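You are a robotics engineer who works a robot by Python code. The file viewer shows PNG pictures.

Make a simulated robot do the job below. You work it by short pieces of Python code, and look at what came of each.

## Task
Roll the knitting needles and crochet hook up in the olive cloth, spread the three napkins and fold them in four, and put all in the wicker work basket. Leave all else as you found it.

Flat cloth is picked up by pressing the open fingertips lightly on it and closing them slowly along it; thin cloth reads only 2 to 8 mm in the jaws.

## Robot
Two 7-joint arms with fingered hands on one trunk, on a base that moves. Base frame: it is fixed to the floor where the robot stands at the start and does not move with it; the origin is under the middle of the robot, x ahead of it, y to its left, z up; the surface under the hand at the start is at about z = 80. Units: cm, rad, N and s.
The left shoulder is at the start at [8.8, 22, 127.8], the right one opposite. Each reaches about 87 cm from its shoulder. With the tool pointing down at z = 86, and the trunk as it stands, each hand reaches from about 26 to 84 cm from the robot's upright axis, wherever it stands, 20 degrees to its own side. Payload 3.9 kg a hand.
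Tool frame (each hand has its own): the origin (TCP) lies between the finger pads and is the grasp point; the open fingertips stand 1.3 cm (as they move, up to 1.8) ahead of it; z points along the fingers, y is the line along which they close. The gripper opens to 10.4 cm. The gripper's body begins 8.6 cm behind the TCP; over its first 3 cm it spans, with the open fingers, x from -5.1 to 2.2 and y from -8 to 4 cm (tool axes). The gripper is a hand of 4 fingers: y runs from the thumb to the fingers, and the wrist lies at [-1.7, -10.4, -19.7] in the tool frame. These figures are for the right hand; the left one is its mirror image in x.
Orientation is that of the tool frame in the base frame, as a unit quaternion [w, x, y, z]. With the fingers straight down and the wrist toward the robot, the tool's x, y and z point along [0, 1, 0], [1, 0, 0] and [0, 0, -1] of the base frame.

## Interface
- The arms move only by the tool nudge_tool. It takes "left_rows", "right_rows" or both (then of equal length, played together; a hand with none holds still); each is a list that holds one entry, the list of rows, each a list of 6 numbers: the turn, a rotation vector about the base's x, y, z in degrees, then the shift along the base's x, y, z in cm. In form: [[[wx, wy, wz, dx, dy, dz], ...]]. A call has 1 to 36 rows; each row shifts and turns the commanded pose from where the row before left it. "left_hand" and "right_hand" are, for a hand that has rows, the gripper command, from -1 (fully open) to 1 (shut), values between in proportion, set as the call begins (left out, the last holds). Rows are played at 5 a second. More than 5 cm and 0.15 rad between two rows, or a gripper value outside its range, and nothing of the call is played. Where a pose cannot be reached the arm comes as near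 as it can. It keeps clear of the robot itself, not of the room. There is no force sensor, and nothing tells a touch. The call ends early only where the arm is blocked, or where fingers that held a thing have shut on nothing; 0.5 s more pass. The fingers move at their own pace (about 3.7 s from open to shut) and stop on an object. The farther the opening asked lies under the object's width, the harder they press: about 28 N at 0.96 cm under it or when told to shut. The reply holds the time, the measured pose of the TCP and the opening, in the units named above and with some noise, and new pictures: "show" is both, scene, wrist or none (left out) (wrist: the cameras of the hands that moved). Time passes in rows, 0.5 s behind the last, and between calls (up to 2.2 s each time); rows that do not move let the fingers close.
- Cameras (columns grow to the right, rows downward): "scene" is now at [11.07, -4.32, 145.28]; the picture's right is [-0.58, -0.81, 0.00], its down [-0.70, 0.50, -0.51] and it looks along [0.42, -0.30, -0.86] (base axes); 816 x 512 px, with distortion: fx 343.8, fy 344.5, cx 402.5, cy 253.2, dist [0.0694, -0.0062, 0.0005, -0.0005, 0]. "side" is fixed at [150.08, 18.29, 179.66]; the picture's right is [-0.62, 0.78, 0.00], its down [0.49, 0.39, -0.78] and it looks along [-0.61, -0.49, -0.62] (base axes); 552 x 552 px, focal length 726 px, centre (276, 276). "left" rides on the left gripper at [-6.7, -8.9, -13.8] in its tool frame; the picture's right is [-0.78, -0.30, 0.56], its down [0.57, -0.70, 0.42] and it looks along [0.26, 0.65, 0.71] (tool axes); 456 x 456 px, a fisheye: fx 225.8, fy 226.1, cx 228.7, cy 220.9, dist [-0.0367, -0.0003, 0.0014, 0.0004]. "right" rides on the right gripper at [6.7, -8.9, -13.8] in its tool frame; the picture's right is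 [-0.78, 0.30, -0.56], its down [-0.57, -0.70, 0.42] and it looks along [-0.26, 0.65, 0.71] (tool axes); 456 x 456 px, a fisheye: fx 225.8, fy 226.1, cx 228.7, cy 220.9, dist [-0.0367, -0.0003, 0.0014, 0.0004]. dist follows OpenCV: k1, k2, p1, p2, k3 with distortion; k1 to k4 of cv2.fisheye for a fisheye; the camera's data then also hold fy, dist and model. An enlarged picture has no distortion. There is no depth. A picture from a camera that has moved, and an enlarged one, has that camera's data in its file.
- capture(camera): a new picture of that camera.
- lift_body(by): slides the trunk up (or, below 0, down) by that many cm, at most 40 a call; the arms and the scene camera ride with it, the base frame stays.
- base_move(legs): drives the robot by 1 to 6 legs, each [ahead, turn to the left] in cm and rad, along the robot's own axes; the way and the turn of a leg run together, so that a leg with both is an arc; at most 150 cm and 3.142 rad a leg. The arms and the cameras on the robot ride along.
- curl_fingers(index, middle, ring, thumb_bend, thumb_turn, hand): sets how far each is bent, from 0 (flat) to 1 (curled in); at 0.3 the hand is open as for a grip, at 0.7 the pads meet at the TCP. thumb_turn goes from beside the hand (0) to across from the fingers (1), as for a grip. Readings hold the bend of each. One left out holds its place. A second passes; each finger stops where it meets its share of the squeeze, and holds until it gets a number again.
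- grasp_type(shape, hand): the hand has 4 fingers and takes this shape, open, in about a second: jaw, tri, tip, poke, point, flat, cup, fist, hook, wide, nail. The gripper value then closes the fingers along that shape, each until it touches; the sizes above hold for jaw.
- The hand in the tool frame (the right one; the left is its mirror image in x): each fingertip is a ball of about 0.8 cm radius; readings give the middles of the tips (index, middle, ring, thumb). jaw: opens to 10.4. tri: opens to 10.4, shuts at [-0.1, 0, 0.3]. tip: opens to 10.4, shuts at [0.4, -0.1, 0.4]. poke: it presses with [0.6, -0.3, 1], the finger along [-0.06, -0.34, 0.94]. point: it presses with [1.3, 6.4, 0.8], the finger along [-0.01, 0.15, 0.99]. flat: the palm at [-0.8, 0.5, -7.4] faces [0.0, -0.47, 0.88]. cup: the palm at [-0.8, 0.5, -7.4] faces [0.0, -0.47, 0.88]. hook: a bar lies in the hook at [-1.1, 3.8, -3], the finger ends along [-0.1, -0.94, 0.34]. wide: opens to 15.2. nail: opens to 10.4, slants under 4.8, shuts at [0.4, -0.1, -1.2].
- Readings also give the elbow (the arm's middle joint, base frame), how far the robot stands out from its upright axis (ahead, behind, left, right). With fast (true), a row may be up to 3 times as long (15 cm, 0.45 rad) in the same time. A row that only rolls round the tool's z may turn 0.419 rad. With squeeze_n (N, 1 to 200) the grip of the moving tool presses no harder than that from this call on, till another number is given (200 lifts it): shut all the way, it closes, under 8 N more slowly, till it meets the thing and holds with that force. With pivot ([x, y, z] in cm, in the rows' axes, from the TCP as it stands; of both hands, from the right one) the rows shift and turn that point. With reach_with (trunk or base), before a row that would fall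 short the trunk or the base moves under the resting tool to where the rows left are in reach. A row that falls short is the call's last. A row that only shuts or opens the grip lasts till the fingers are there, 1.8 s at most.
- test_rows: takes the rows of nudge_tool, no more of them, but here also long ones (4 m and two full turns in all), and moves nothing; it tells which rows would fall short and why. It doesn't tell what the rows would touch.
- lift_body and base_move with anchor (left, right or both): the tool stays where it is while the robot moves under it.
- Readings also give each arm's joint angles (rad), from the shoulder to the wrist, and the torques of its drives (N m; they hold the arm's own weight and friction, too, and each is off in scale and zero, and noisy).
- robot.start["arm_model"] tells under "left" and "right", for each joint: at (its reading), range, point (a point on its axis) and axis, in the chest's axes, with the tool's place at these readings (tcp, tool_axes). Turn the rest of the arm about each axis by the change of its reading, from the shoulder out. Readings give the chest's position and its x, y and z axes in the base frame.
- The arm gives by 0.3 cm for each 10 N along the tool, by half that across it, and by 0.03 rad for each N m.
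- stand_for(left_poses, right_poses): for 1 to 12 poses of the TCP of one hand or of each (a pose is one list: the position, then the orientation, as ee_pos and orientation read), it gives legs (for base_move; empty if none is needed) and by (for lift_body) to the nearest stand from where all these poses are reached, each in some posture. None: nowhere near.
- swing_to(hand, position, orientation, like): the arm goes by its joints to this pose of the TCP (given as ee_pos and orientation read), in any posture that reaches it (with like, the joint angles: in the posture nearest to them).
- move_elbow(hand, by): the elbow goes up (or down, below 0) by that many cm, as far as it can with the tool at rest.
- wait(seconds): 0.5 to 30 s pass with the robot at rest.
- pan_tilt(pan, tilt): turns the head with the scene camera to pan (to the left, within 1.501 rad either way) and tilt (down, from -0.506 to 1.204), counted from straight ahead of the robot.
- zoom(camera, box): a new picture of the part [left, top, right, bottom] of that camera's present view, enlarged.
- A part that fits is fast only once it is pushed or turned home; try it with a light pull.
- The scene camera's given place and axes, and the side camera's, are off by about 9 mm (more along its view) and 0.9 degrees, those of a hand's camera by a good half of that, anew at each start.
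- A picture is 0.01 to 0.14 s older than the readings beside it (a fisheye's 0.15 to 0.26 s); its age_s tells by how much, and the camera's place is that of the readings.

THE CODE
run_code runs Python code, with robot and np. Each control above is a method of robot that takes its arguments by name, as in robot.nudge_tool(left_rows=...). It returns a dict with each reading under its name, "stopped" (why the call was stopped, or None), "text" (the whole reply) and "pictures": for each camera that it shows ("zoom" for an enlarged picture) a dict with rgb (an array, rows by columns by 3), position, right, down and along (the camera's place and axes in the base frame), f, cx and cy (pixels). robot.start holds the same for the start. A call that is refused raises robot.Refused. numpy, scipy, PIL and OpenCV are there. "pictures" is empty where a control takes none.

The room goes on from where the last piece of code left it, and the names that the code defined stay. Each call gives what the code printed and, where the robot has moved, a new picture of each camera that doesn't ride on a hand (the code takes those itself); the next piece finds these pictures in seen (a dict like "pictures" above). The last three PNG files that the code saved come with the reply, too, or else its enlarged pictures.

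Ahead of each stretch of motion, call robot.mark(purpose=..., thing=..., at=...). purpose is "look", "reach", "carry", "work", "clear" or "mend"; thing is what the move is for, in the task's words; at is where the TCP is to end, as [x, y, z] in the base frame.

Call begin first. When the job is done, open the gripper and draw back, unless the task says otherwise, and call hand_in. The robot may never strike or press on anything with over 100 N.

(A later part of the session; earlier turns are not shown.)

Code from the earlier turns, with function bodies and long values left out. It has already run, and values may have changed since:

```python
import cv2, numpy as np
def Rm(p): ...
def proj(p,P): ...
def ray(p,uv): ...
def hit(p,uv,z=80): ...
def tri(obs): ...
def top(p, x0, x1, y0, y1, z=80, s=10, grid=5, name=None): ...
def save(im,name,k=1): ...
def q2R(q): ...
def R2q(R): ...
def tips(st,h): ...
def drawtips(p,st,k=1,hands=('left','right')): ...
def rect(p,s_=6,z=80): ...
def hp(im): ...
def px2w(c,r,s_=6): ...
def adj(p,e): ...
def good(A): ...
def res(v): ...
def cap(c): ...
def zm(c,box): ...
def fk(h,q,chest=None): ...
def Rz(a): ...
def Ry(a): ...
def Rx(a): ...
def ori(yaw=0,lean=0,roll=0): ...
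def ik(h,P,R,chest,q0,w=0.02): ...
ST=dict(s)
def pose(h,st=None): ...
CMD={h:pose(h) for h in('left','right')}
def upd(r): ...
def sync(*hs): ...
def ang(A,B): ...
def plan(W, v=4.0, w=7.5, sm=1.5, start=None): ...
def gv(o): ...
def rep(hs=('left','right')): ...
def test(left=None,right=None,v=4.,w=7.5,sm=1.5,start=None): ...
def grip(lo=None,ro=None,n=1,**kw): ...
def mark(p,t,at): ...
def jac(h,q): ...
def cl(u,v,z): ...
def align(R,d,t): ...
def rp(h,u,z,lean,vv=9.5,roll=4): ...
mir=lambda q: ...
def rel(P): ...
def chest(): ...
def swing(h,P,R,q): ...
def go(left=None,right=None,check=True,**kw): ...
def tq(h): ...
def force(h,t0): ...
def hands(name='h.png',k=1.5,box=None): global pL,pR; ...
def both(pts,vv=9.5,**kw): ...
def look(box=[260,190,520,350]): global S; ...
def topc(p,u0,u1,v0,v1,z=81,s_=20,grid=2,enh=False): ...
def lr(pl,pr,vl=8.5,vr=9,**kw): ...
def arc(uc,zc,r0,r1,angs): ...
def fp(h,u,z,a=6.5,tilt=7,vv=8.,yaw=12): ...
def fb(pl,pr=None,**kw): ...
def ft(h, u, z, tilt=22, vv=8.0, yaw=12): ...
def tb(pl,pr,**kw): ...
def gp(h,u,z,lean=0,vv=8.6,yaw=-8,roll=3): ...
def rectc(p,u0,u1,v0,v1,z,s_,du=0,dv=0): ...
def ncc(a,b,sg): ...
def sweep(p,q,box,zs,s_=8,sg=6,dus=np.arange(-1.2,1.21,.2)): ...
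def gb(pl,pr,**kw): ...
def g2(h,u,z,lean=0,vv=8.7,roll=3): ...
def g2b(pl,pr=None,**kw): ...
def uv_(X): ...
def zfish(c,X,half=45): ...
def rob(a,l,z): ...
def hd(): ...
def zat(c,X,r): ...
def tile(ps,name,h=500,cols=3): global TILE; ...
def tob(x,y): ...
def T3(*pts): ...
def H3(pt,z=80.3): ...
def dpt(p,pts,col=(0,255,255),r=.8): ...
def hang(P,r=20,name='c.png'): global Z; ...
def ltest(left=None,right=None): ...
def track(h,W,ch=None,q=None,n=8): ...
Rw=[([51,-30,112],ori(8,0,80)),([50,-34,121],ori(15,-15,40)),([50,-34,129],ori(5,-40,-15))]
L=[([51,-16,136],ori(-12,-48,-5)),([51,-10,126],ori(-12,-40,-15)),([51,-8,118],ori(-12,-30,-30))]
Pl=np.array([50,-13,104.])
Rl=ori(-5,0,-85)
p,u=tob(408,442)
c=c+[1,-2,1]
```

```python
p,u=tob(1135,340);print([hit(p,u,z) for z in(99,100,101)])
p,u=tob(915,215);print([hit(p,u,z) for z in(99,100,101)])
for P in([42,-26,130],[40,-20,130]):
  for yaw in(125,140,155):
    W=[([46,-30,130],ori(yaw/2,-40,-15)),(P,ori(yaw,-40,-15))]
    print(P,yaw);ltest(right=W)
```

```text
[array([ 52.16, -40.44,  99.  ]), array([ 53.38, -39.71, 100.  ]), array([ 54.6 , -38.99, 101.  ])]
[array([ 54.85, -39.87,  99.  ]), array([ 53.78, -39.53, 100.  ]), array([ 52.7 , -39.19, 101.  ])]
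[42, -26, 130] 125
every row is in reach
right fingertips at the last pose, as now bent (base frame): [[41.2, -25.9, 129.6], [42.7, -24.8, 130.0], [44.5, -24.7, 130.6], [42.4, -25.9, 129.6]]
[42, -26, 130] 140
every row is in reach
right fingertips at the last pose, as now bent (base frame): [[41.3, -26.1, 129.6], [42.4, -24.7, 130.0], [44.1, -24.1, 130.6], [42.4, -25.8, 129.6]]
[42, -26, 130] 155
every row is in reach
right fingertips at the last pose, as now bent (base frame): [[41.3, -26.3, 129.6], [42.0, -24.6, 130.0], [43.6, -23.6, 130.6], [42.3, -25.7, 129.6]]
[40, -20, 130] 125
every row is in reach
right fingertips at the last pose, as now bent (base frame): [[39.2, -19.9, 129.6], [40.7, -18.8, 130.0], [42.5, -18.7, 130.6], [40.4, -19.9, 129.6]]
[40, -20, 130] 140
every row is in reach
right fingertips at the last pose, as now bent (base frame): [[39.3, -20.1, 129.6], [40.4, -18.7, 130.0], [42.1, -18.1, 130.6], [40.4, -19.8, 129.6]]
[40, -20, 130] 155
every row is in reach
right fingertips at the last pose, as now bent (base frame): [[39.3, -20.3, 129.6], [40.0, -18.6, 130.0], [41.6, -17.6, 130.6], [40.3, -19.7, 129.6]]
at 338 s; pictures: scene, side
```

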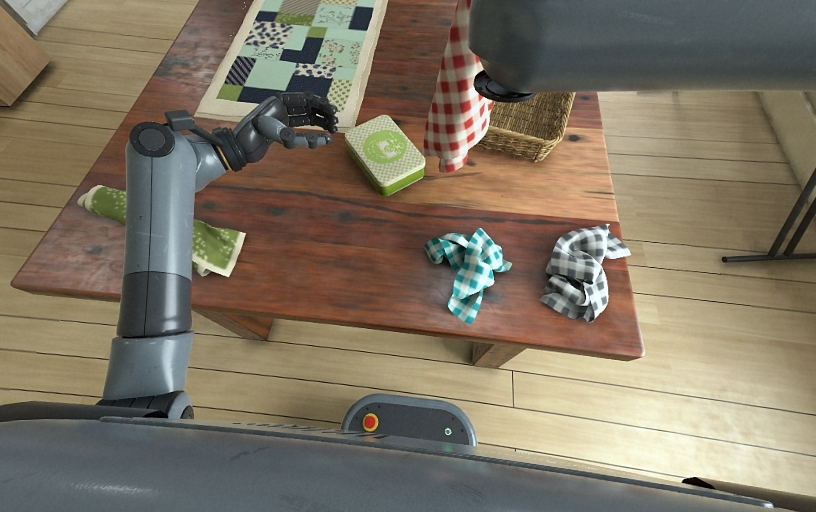

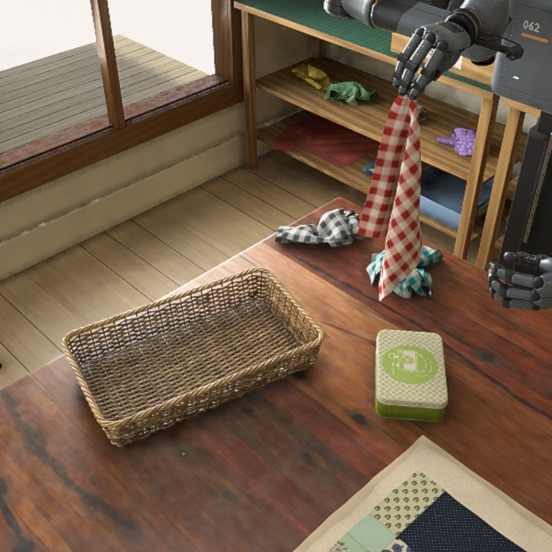

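```python
Pr=np.array([43,-29,130.]);Rr=ori(152,-40,-15)
mark('work','red napkin',Pr)
go(right=[([47,-31,130],ori(78,-40,-15)),(Pr,Rr)],w=8,sm=3,post=5)
c=[44,-26,103]
tile([zat('scene',c,14),zat('side',c,18),zat('right',c,14),zat('left',c,14)],'c.png',h=700,cols=2)
```

```text
right [ 43.05 -29.01 130.01] err [ 0.05 -0.01  0.01] 0.4 gap 0.0 lowtip 128.75 q [ 1.82  0.61 -1.92  0.86  0.3   2.01  1.06] elb [ 26.71 -53.71 136.92]
at 345 s; pictures: scene, side, c.png
```

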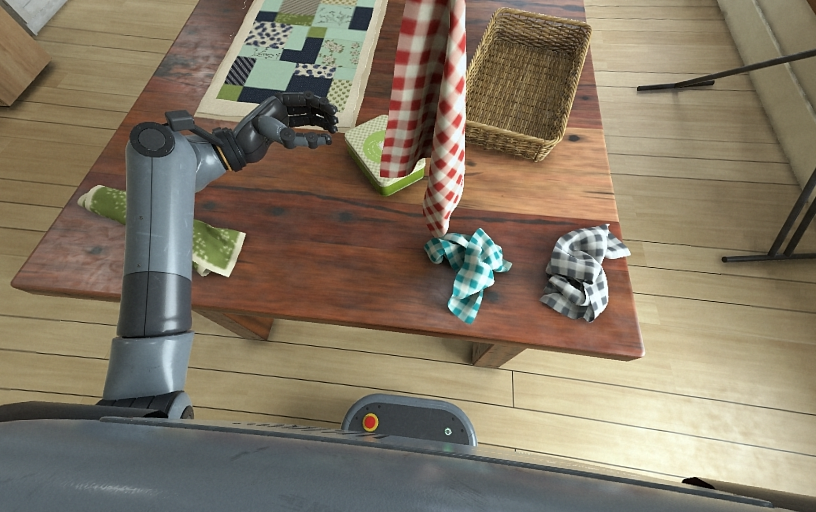

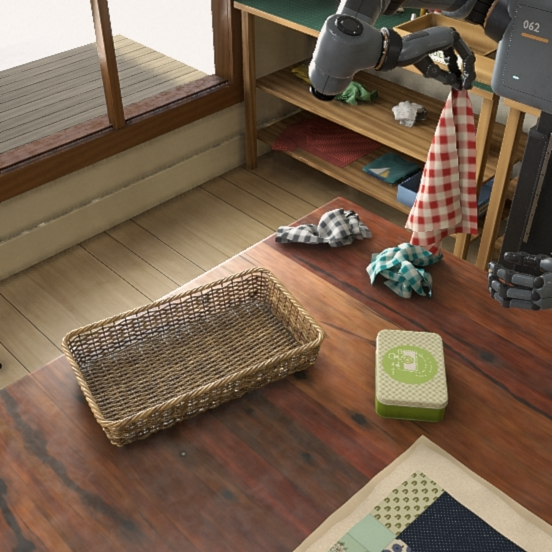

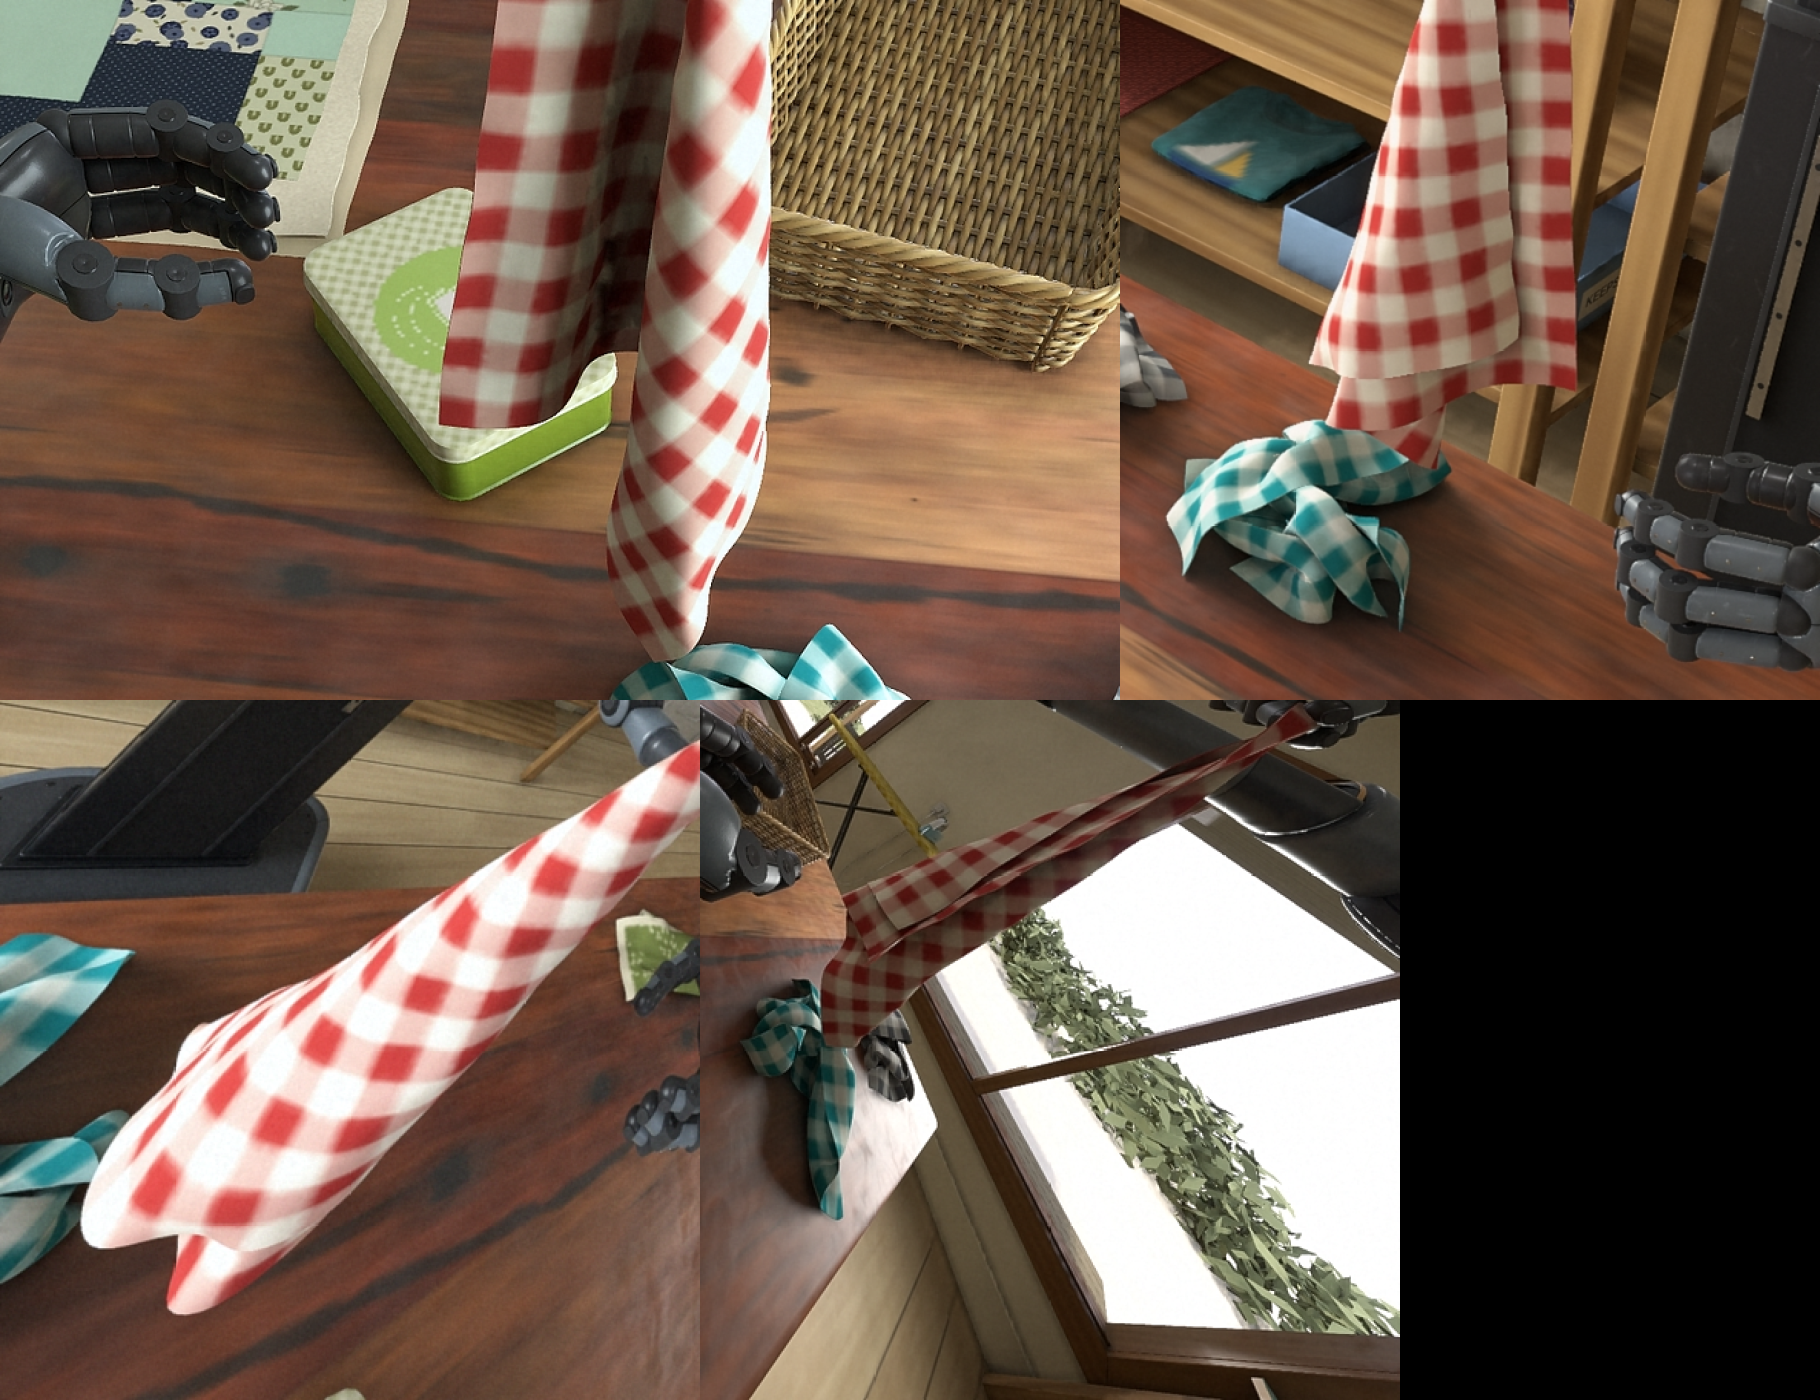

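```python
print('D',T3((439,426),(1577,388)))
c=[44.5,-24,102]
tile([zat('scene',c,8),zat('side',c,8),zat('left',c,6)],'c.png',h=700,cols=2)
```

```text
D (array([ 41.42, -21.13, 101.44]), [0.13, 0.13])
at 345 s; pictures: c.png
```

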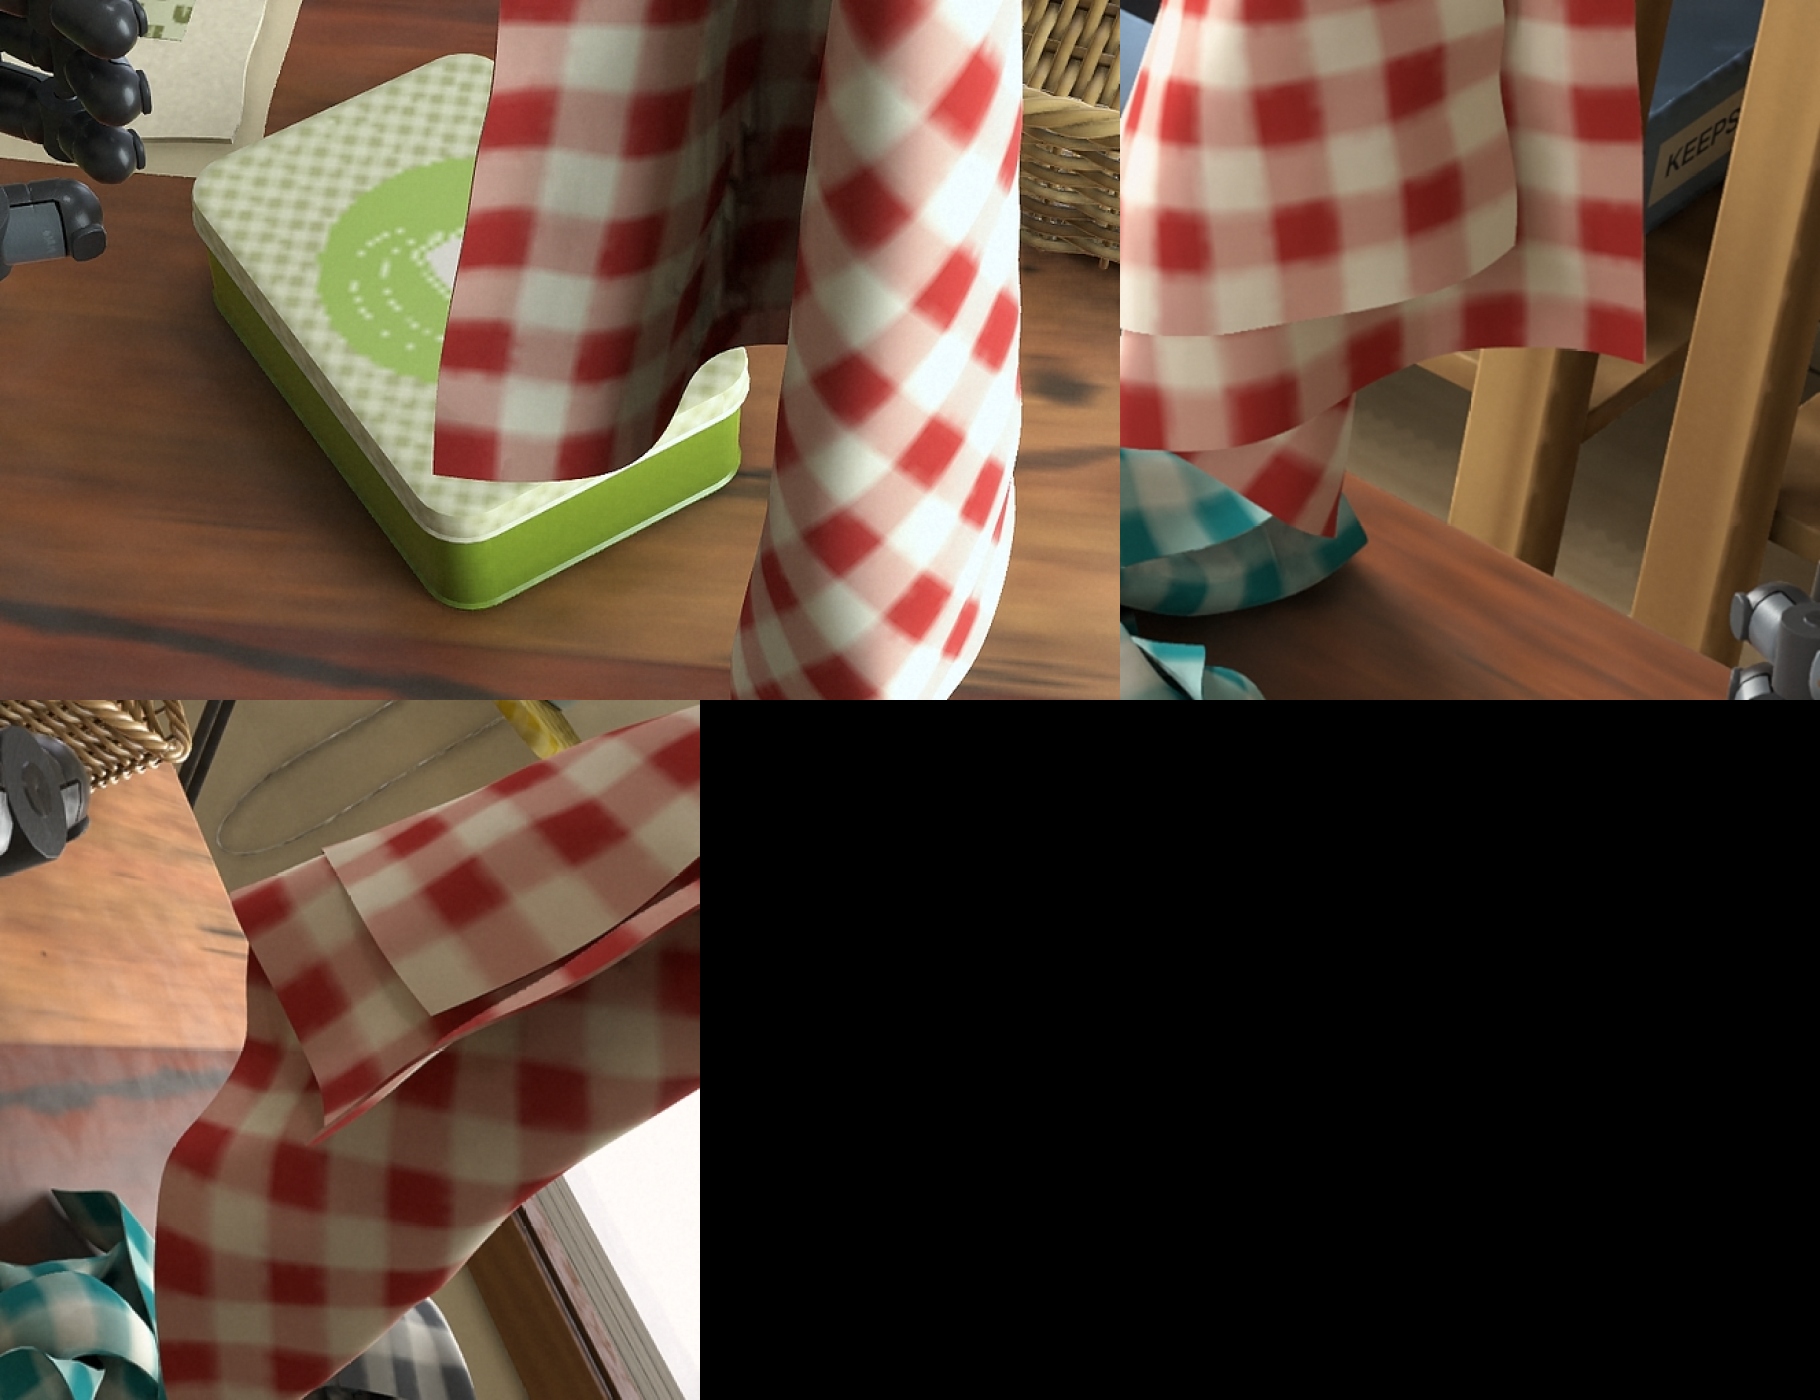

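```python
D=T3((433,474),(1645,363),(309,1141));print(D)
print(T3((468,455),(1615,335)),T3((600,455),(1495,320)),T3((472,348),(1612,222)),T3((595,348),(1520,215)))
print('B',T3((1514,246),(433,1016)))
```

```text
(array([ 41.6 , -21.14, 101.57]), [0.24, 0.16, 0.27])
(array([ 41.68, -21.89, 101.85]), [0.08, 0.08]) (array([ 42.05, -24.72, 101.29]), [0.05, 0.05]) (array([ 42.05, -22.23, 104.92]), [0.18, 0.18]) (array([ 42.34, -24.56, 104.42]), [0.12, 0.12])
B (array([ 42.78, -24.28, 104.12]), [0.2, 0.2])
at 345 s; pictures: none, as the robot has not moved
```

```python
Rl=ori(7,0,-80);Gl=np.array([41.9,-22.5,103.05])
mark('reach','red napkin',Gl)
go(left=[(Gl-5.5*Rl[:,2]+[1.,0,0],Rl),(Gl-3.5*Rl[:,2],Rl),(Gl,Rl)],v=[3,2,1.5])
tile([zat('scene',Gl,7),zat('side',Gl,7),zat('left',Gl,6)],'c.png',h=500,cols=3)
```

```text
left [ 41.94 -22.38 103.02] err [ 0.04  0.12 -0.03] 0.1 gap 3.6 lowtip 99.06 q [-0.34  0.22 -0.24  2.32  0.89 -0.67  0.78] elb [-4.71  3.41 99.1 ]
at 347 s; pictures: scene, side, c.png
```

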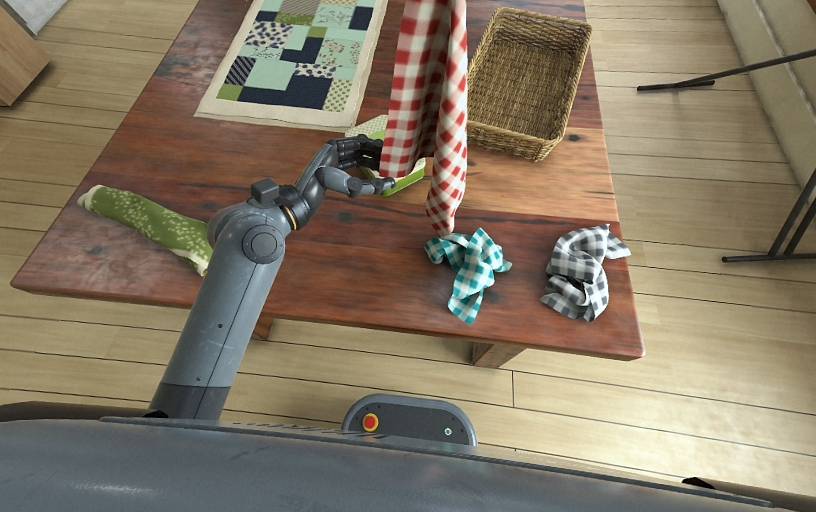

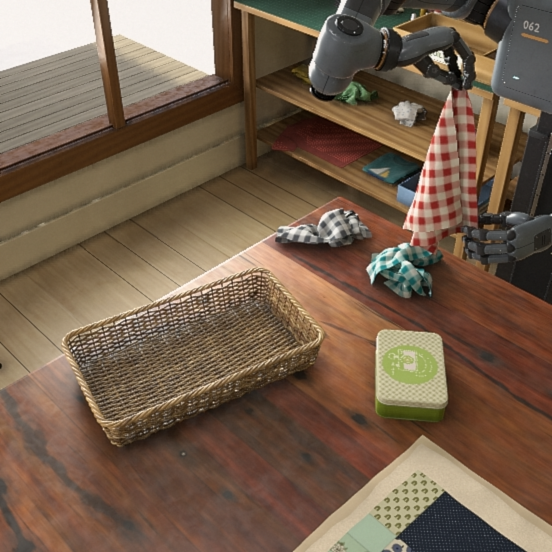

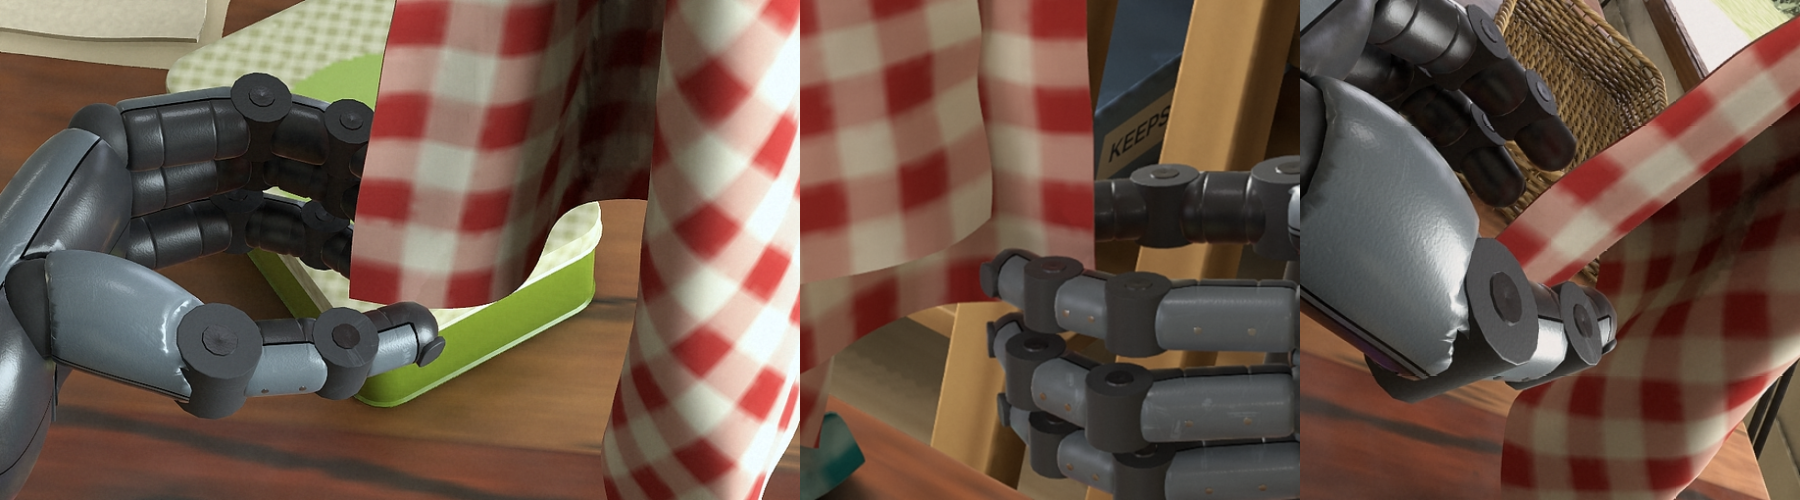

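```python
grip(lo=0,n=6,squeeze_n=15)
print(np.array(ST['left_fingertips']))
L=[([43,-17,108],ori(3,-5,-60)),([45,-13,114],ori(0,-12,-35)),([46,-12,119],ori(0,-20,-15))]
Rw=[([44,-32,127],ori(110,-35,-10)),([45,-36,123],ori(60,-28,5)),([46,-38,119],ori(10,-20,25))]
for a,b in zip(L,Rw):print(np.linalg.norm(np.array(a[0])-b[0]))
mark('work','red napkin',L[-1][0])
go(left=L,right=Rw,v=3,w=8,sm=2.5,post=2)
c=[46,-25,106]
tile([zat('scene',c,20),zat('side',c,22),zat('right',CMD['right'][0],8),zat('left',CMD['left'][0],8)],'c.png',h=640,cols=2)
```

```text
left [ 41.91 -22.43 103.01] err [ 0.01  0.07 -0.04] 0.2 gap 0.0 lowtip 99.3 q [-0.34  0.22 -0.24  2.32  0.89 -0.67  0.78] elb [-4.71  3.41 99.1 ]
[[-0.74  0.33  0.43]
 [ 1.1   0.15  0.42]
 [ 2.96  0.07 -0.01]
 [ 0.18 -0.69  0.39]]
24.228082879171435
24.698178070456937
26.0
left [ 45.96 -11.99 118.93] err [-0.04  0.01 -0.07] 0.3 gap 0.0 lowtip 117.44 q [ 0.35  0.4  -0.15  2.51  0.25 -1.72  0.7 ] elb [ 16.3    5.79 102.59]
right [ 45.94 -37.91 118.99] err [-0.06  0.09 -0.01] 0.1 gap 0.0 lowtip 117.09 q [ 2.12  1.58 -2.28  2.32  0.3  -0.22  2.03] elb [  6.71 -72.11 141.31]
at 356 s; pictures: scene, side, c.png
```

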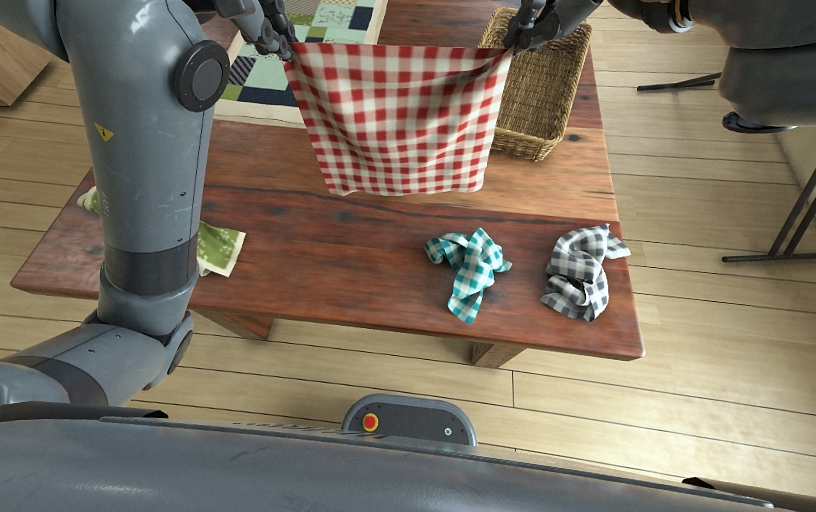

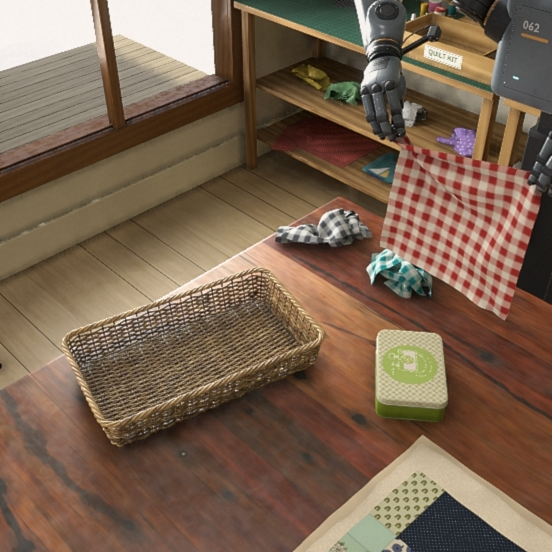

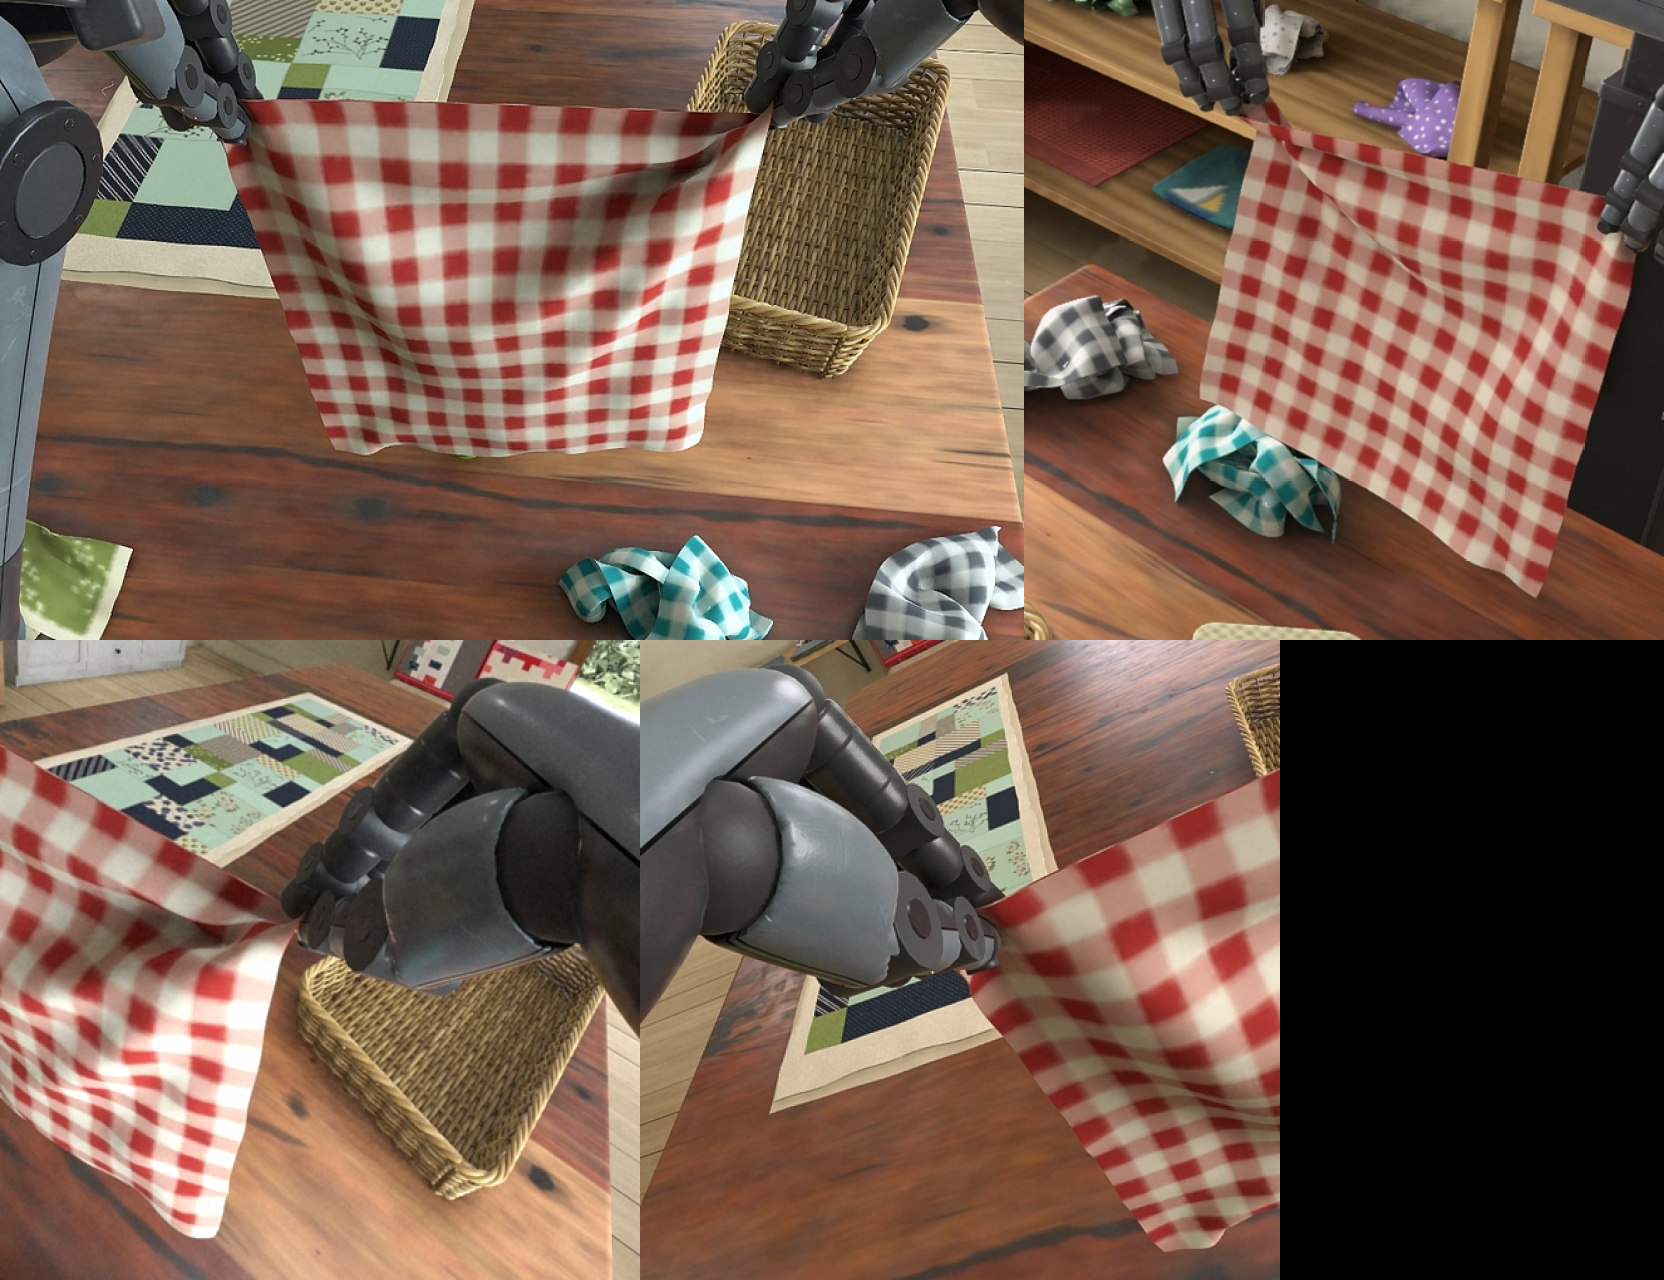

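```python
print('BL',T3((335,449),(1537,597)),'BR',T3((700,445),(1200,398)))
Z=[zat('scene',CMD['right'][0],4),zat('side',CMD['right'][0],5),zat('right',CMD['right'][0],3),zat('scene',CMD['left'][0],4),zat('side',CMD['left'][0],5),zat('left',CMD['left'][0],3)]
tile(Z,'c.png',h=480,cols=3)
ps=cap('scene');top(ps,15,75,-75,25,z=80.1,s=14,name='t.png')
print(np.array(ST['right_fingertips']),np.array(ST['left_fingertips']))
print(ST.keys())
```

```text
BL (array([ 47.16, -10.75,  90.  ]), [0.04, 0.04]) BR (array([ 45.21, -39.06,  92.66]), [0.07, 0.07])
[[ 0.68  0.    0.36]
 [-1.06  0.35  0.55]
 [-2.86  0.02 -0.03]
 [-0.43 -0.44  0.23]] [[-0.71  0.13  0.43]
 [ 1.1   0.15  0.42]
 [ 2.96  0.07 -0.01]
 [ 0.12 -0.63  0.39]]
dict_keys(['stopped', 'text', 'time_s', 'left_ee_pos', 'left_orientation', 'left_finger_gap', 'left_shape', 'left_bend', 'left_fingertips', 'left_joint angles', 'left_joint torques', 'left_elbow', 'right_ee_pos', 'right_orientation', 'right_finger_gap', 'right_shape', 'right_bend', 'right_fingertips', 'right_joint angles', 'right_joint torques', 'right_elbow', 'trunk travel left (down, up)', 'robot x, y, heading', 'stands out', 'chest position', 'chest axes', 'head pan, tilt', 'pictures', 'arm_model', "left joints allow a turn about the tool's z of", 'stopped in row 7 (left hand)', 'right hand out of reach, approached as far as the arm can', "right joints allow a turn about the tool's z of"])
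at 356 s; pictures: c.png, t.png
```

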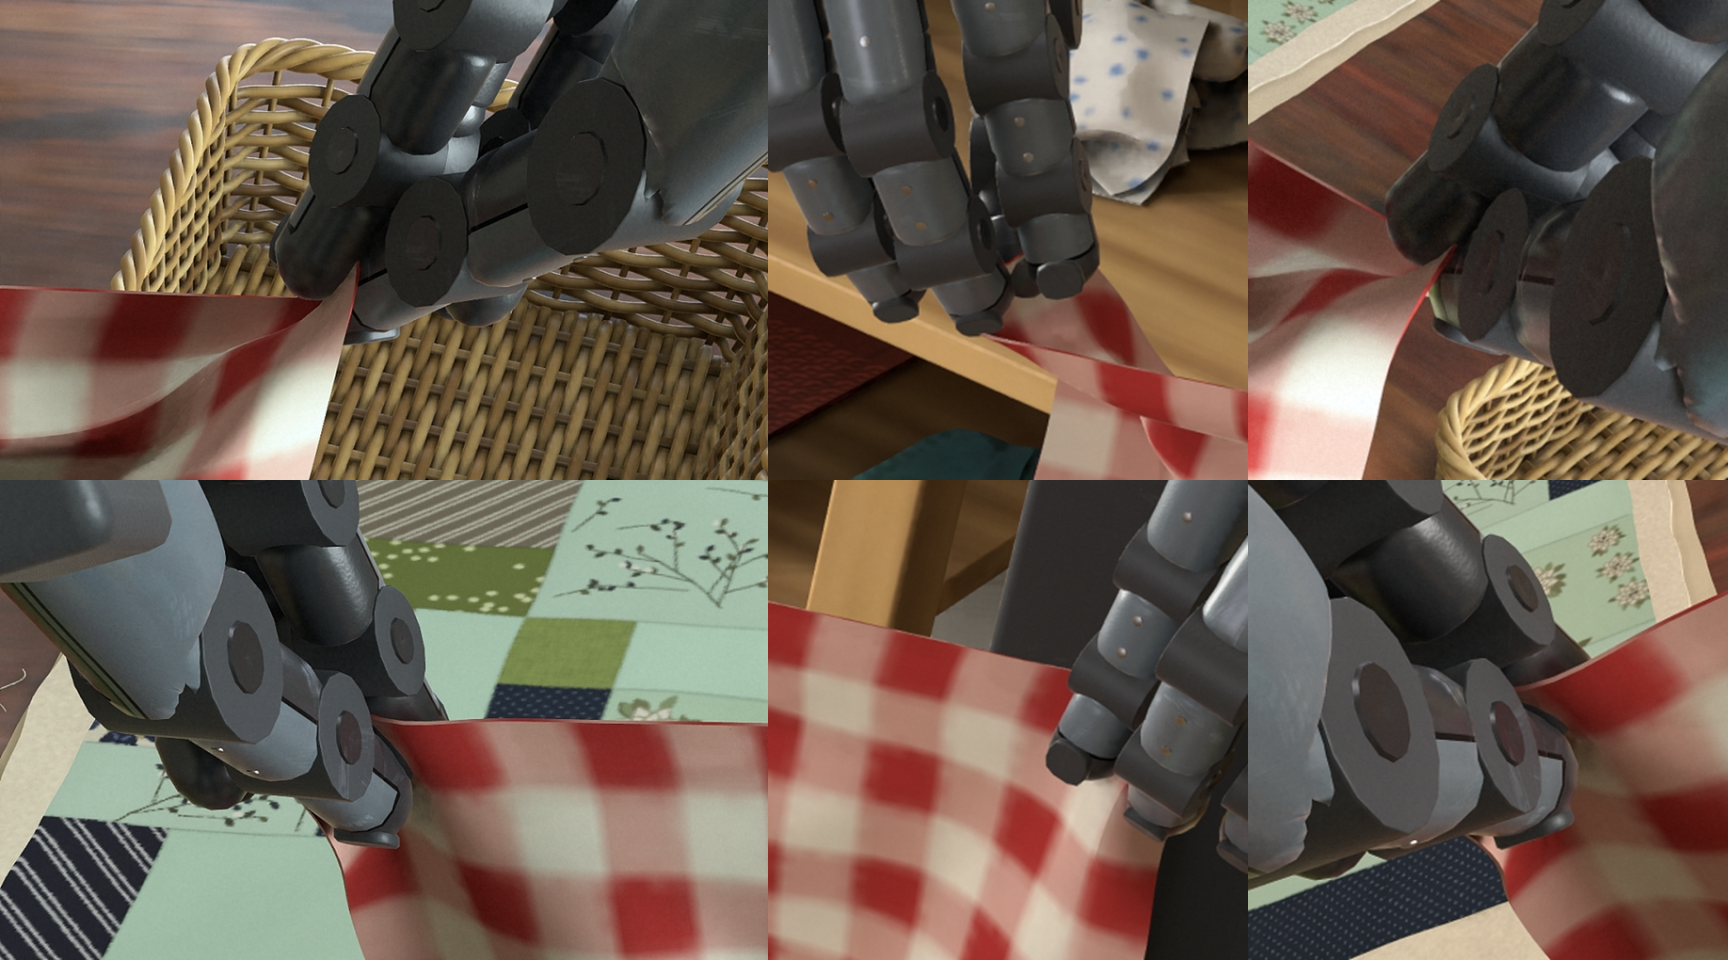

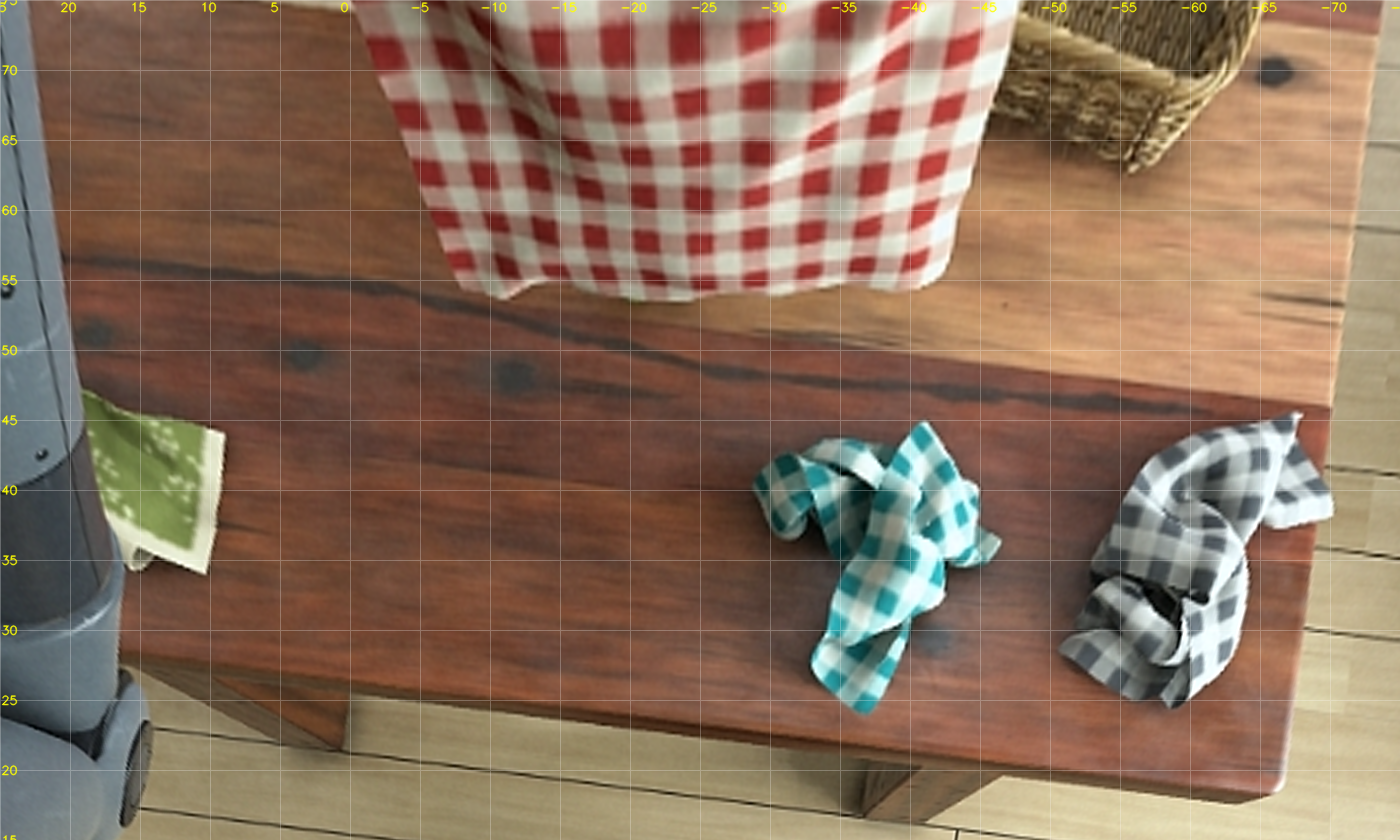

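```python
TA=np.radians(-6.6);TU=np.array([np.cos(TA),np.sin(TA),0]);TV=np.array([-np.sin(TA),np.cos(TA),0]);TO=np.array([25.3,-8,0])
def tb(u,v,z): return TO+u*TU+v*TV+[0,0,z]
def uv(P): d=np.array(P)-TO;return np.round([d@TU,d@TV,d[2]],2)
def pair(u,z,lean,vc=0,w=13.1,roll=(10,20),yaw=(0,0),off=np.zeros(3)):
    return (tb(u,vc+w,z)+off,ori(-6.6+yaw[0],lean,-roll[0])),(tb(u,vc-w,z)+off,ori(-6.6+yaw[1],lean,roll[1]))
hdv=np.array([np.cos(hd()),np.sin(hd()),0])
print(ST['stands out'],ST['trunk travel left (down, up)'])
seq=[(6,114,-10),(-3,109,0),(-3,98,0),(8,88,0),(27,82.5,-5),(13,92,-15),(0,82.5,-40)]
for d in(12,15,18):
    W=[pair(u,z,l,off=d*hdv,yaw=(0,10)) for u,z,l in seq]
    print(d);ltest(left=[w[0] for w in W],right=[w[1] for w in W])
```

```text
[58.0, 24.0, 39.0, 54.0] [-72.0, 22.0]
12
every row is in reach
left fingertips at the last pose, as now bent (base frame): [[38.0, 9.3, 82.4], [38.4, 11.0, 82.1], [38.4, 12.9, 82.1], [37.5, 10.1, 81.7]]
right fingertips at the last pose, as now bent (base frame): [[34.7, -15.3, 82.5], [35.7, -16.8, 82.0], [35.5, -18.7, 81.7], [34.6, -16.3, 82.0]]
15
every row is in reach
left fingertips at the last pose, as now bent (base frame): [[40.7, 10.5, 82.4], [41.1, 12.2, 82.1], [41.2, 14.1, 82.1], [40.3, 11.4, 81.7]]
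right fingertips at the last pose, as now bent (base frame): [[37.4, -14.0, 82.5], [38.4, -15.6, 82.0], [38.2, -17.5, 81.7], [37.4, -15.1, 82.0]]
18
right hand would fall short: row 5 (row 5: the arm is stretched; short by 2.9 cm and 0.017 rad; another posture of the arm reaches the last pose; with reach_with the robot looks for a place from which the rows are in reach)
left fingertips at the last pose, as now bent (base frame): [[43.4, 11.8, 82.4], [43.8, 13.5, 82.1], [43.9, 15.3, 82.1], [43.0, 12.6, 81.7]]
right fingertips at the last pose, as now bent (base frame): [[40.2, -12.8, 82.5], [41.1, -14.3, 82.0], [41.0, -16.2, 81.7], [40.1, -13.9, 82.0]]
at 356 s; pictures: scene, side
```

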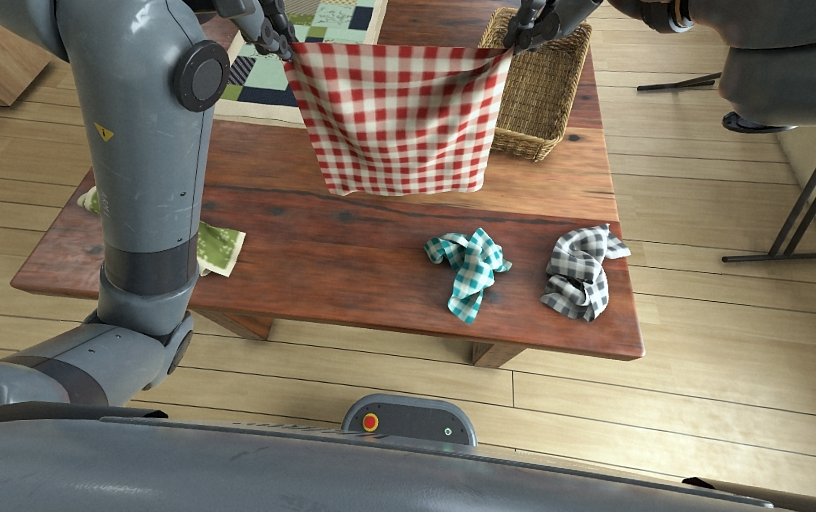

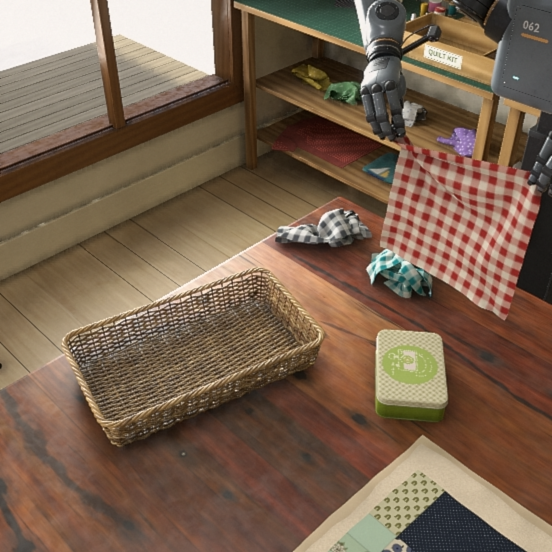

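```python
mark('work','red napkin',CMD['left'][0]-13*hdv)
upd(robot.base_move(legs=[[-13,0]]));sync('left','right');rep();print(ST['robot x, y, heading'],ST['chest position'])
seq=[(3,116,-10),(-3,110,-3),(-3,100,0),(7,88.5,0),(17,85,0),(26.5,82.6,-5)]
W=[pair(u,z,l,yaw=(0,10),w=13.0) for u,z,l in seq]
test(left=[w[0] for w in W],right=[w[1] for w in W],v=2.5)
print(uv(CMD['left'][0]),uv(CMD['right'][0]))
```

```text
left [ 32.46 -10.62 119.14] err [0. 0. 0.] 0.0 gap 0.0 lowtip 117.65 q [ 0.34  0.4  -0.15  2.51  0.25 -1.72  0.7 ] elb [  3.2   7.1 102.6]
right [ 32.45 -36.54 119.25] err [0. 0. 0.] 0.0 gap 0.0 lowtip 117.35 q [ 2.12  1.58 -2.28  2.32  0.3  -0.23  2.03] elb [ -6.4  -70.81 141.3 ]
[-20.15, -22.91, -0.1] [-20.67, -22.94, 126.66]
30 left hand would fall short: row 10, 11 (row 10: joint 4, 6 at its end (1 is at the shoulder); short by 1.3 cm and 0.017 rad; another posture of the arm reaches the last pose; with reach_with the robot looks for a place from which the rows are in reach)
left fingertips at the last pose, as now bent (base frame): [[53.7, 1.0, 82.2], [53.9, 2.8, 81.8], [54.0, 4.6, 81.9], [53.0, 1.9, 82.0]]
right fingertips at the last pose, as now bent (base frame): [[50.5, -23.3, 82.3], [51.1, -24.8, 81.4], [50.8, -26.7, 81.4], [50.2, -24.3, 82.0]]
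[  7.41  -1.78 119.14] [ 10.38 -27.53 119.25]
at 358 s; pictures: scene, side
```

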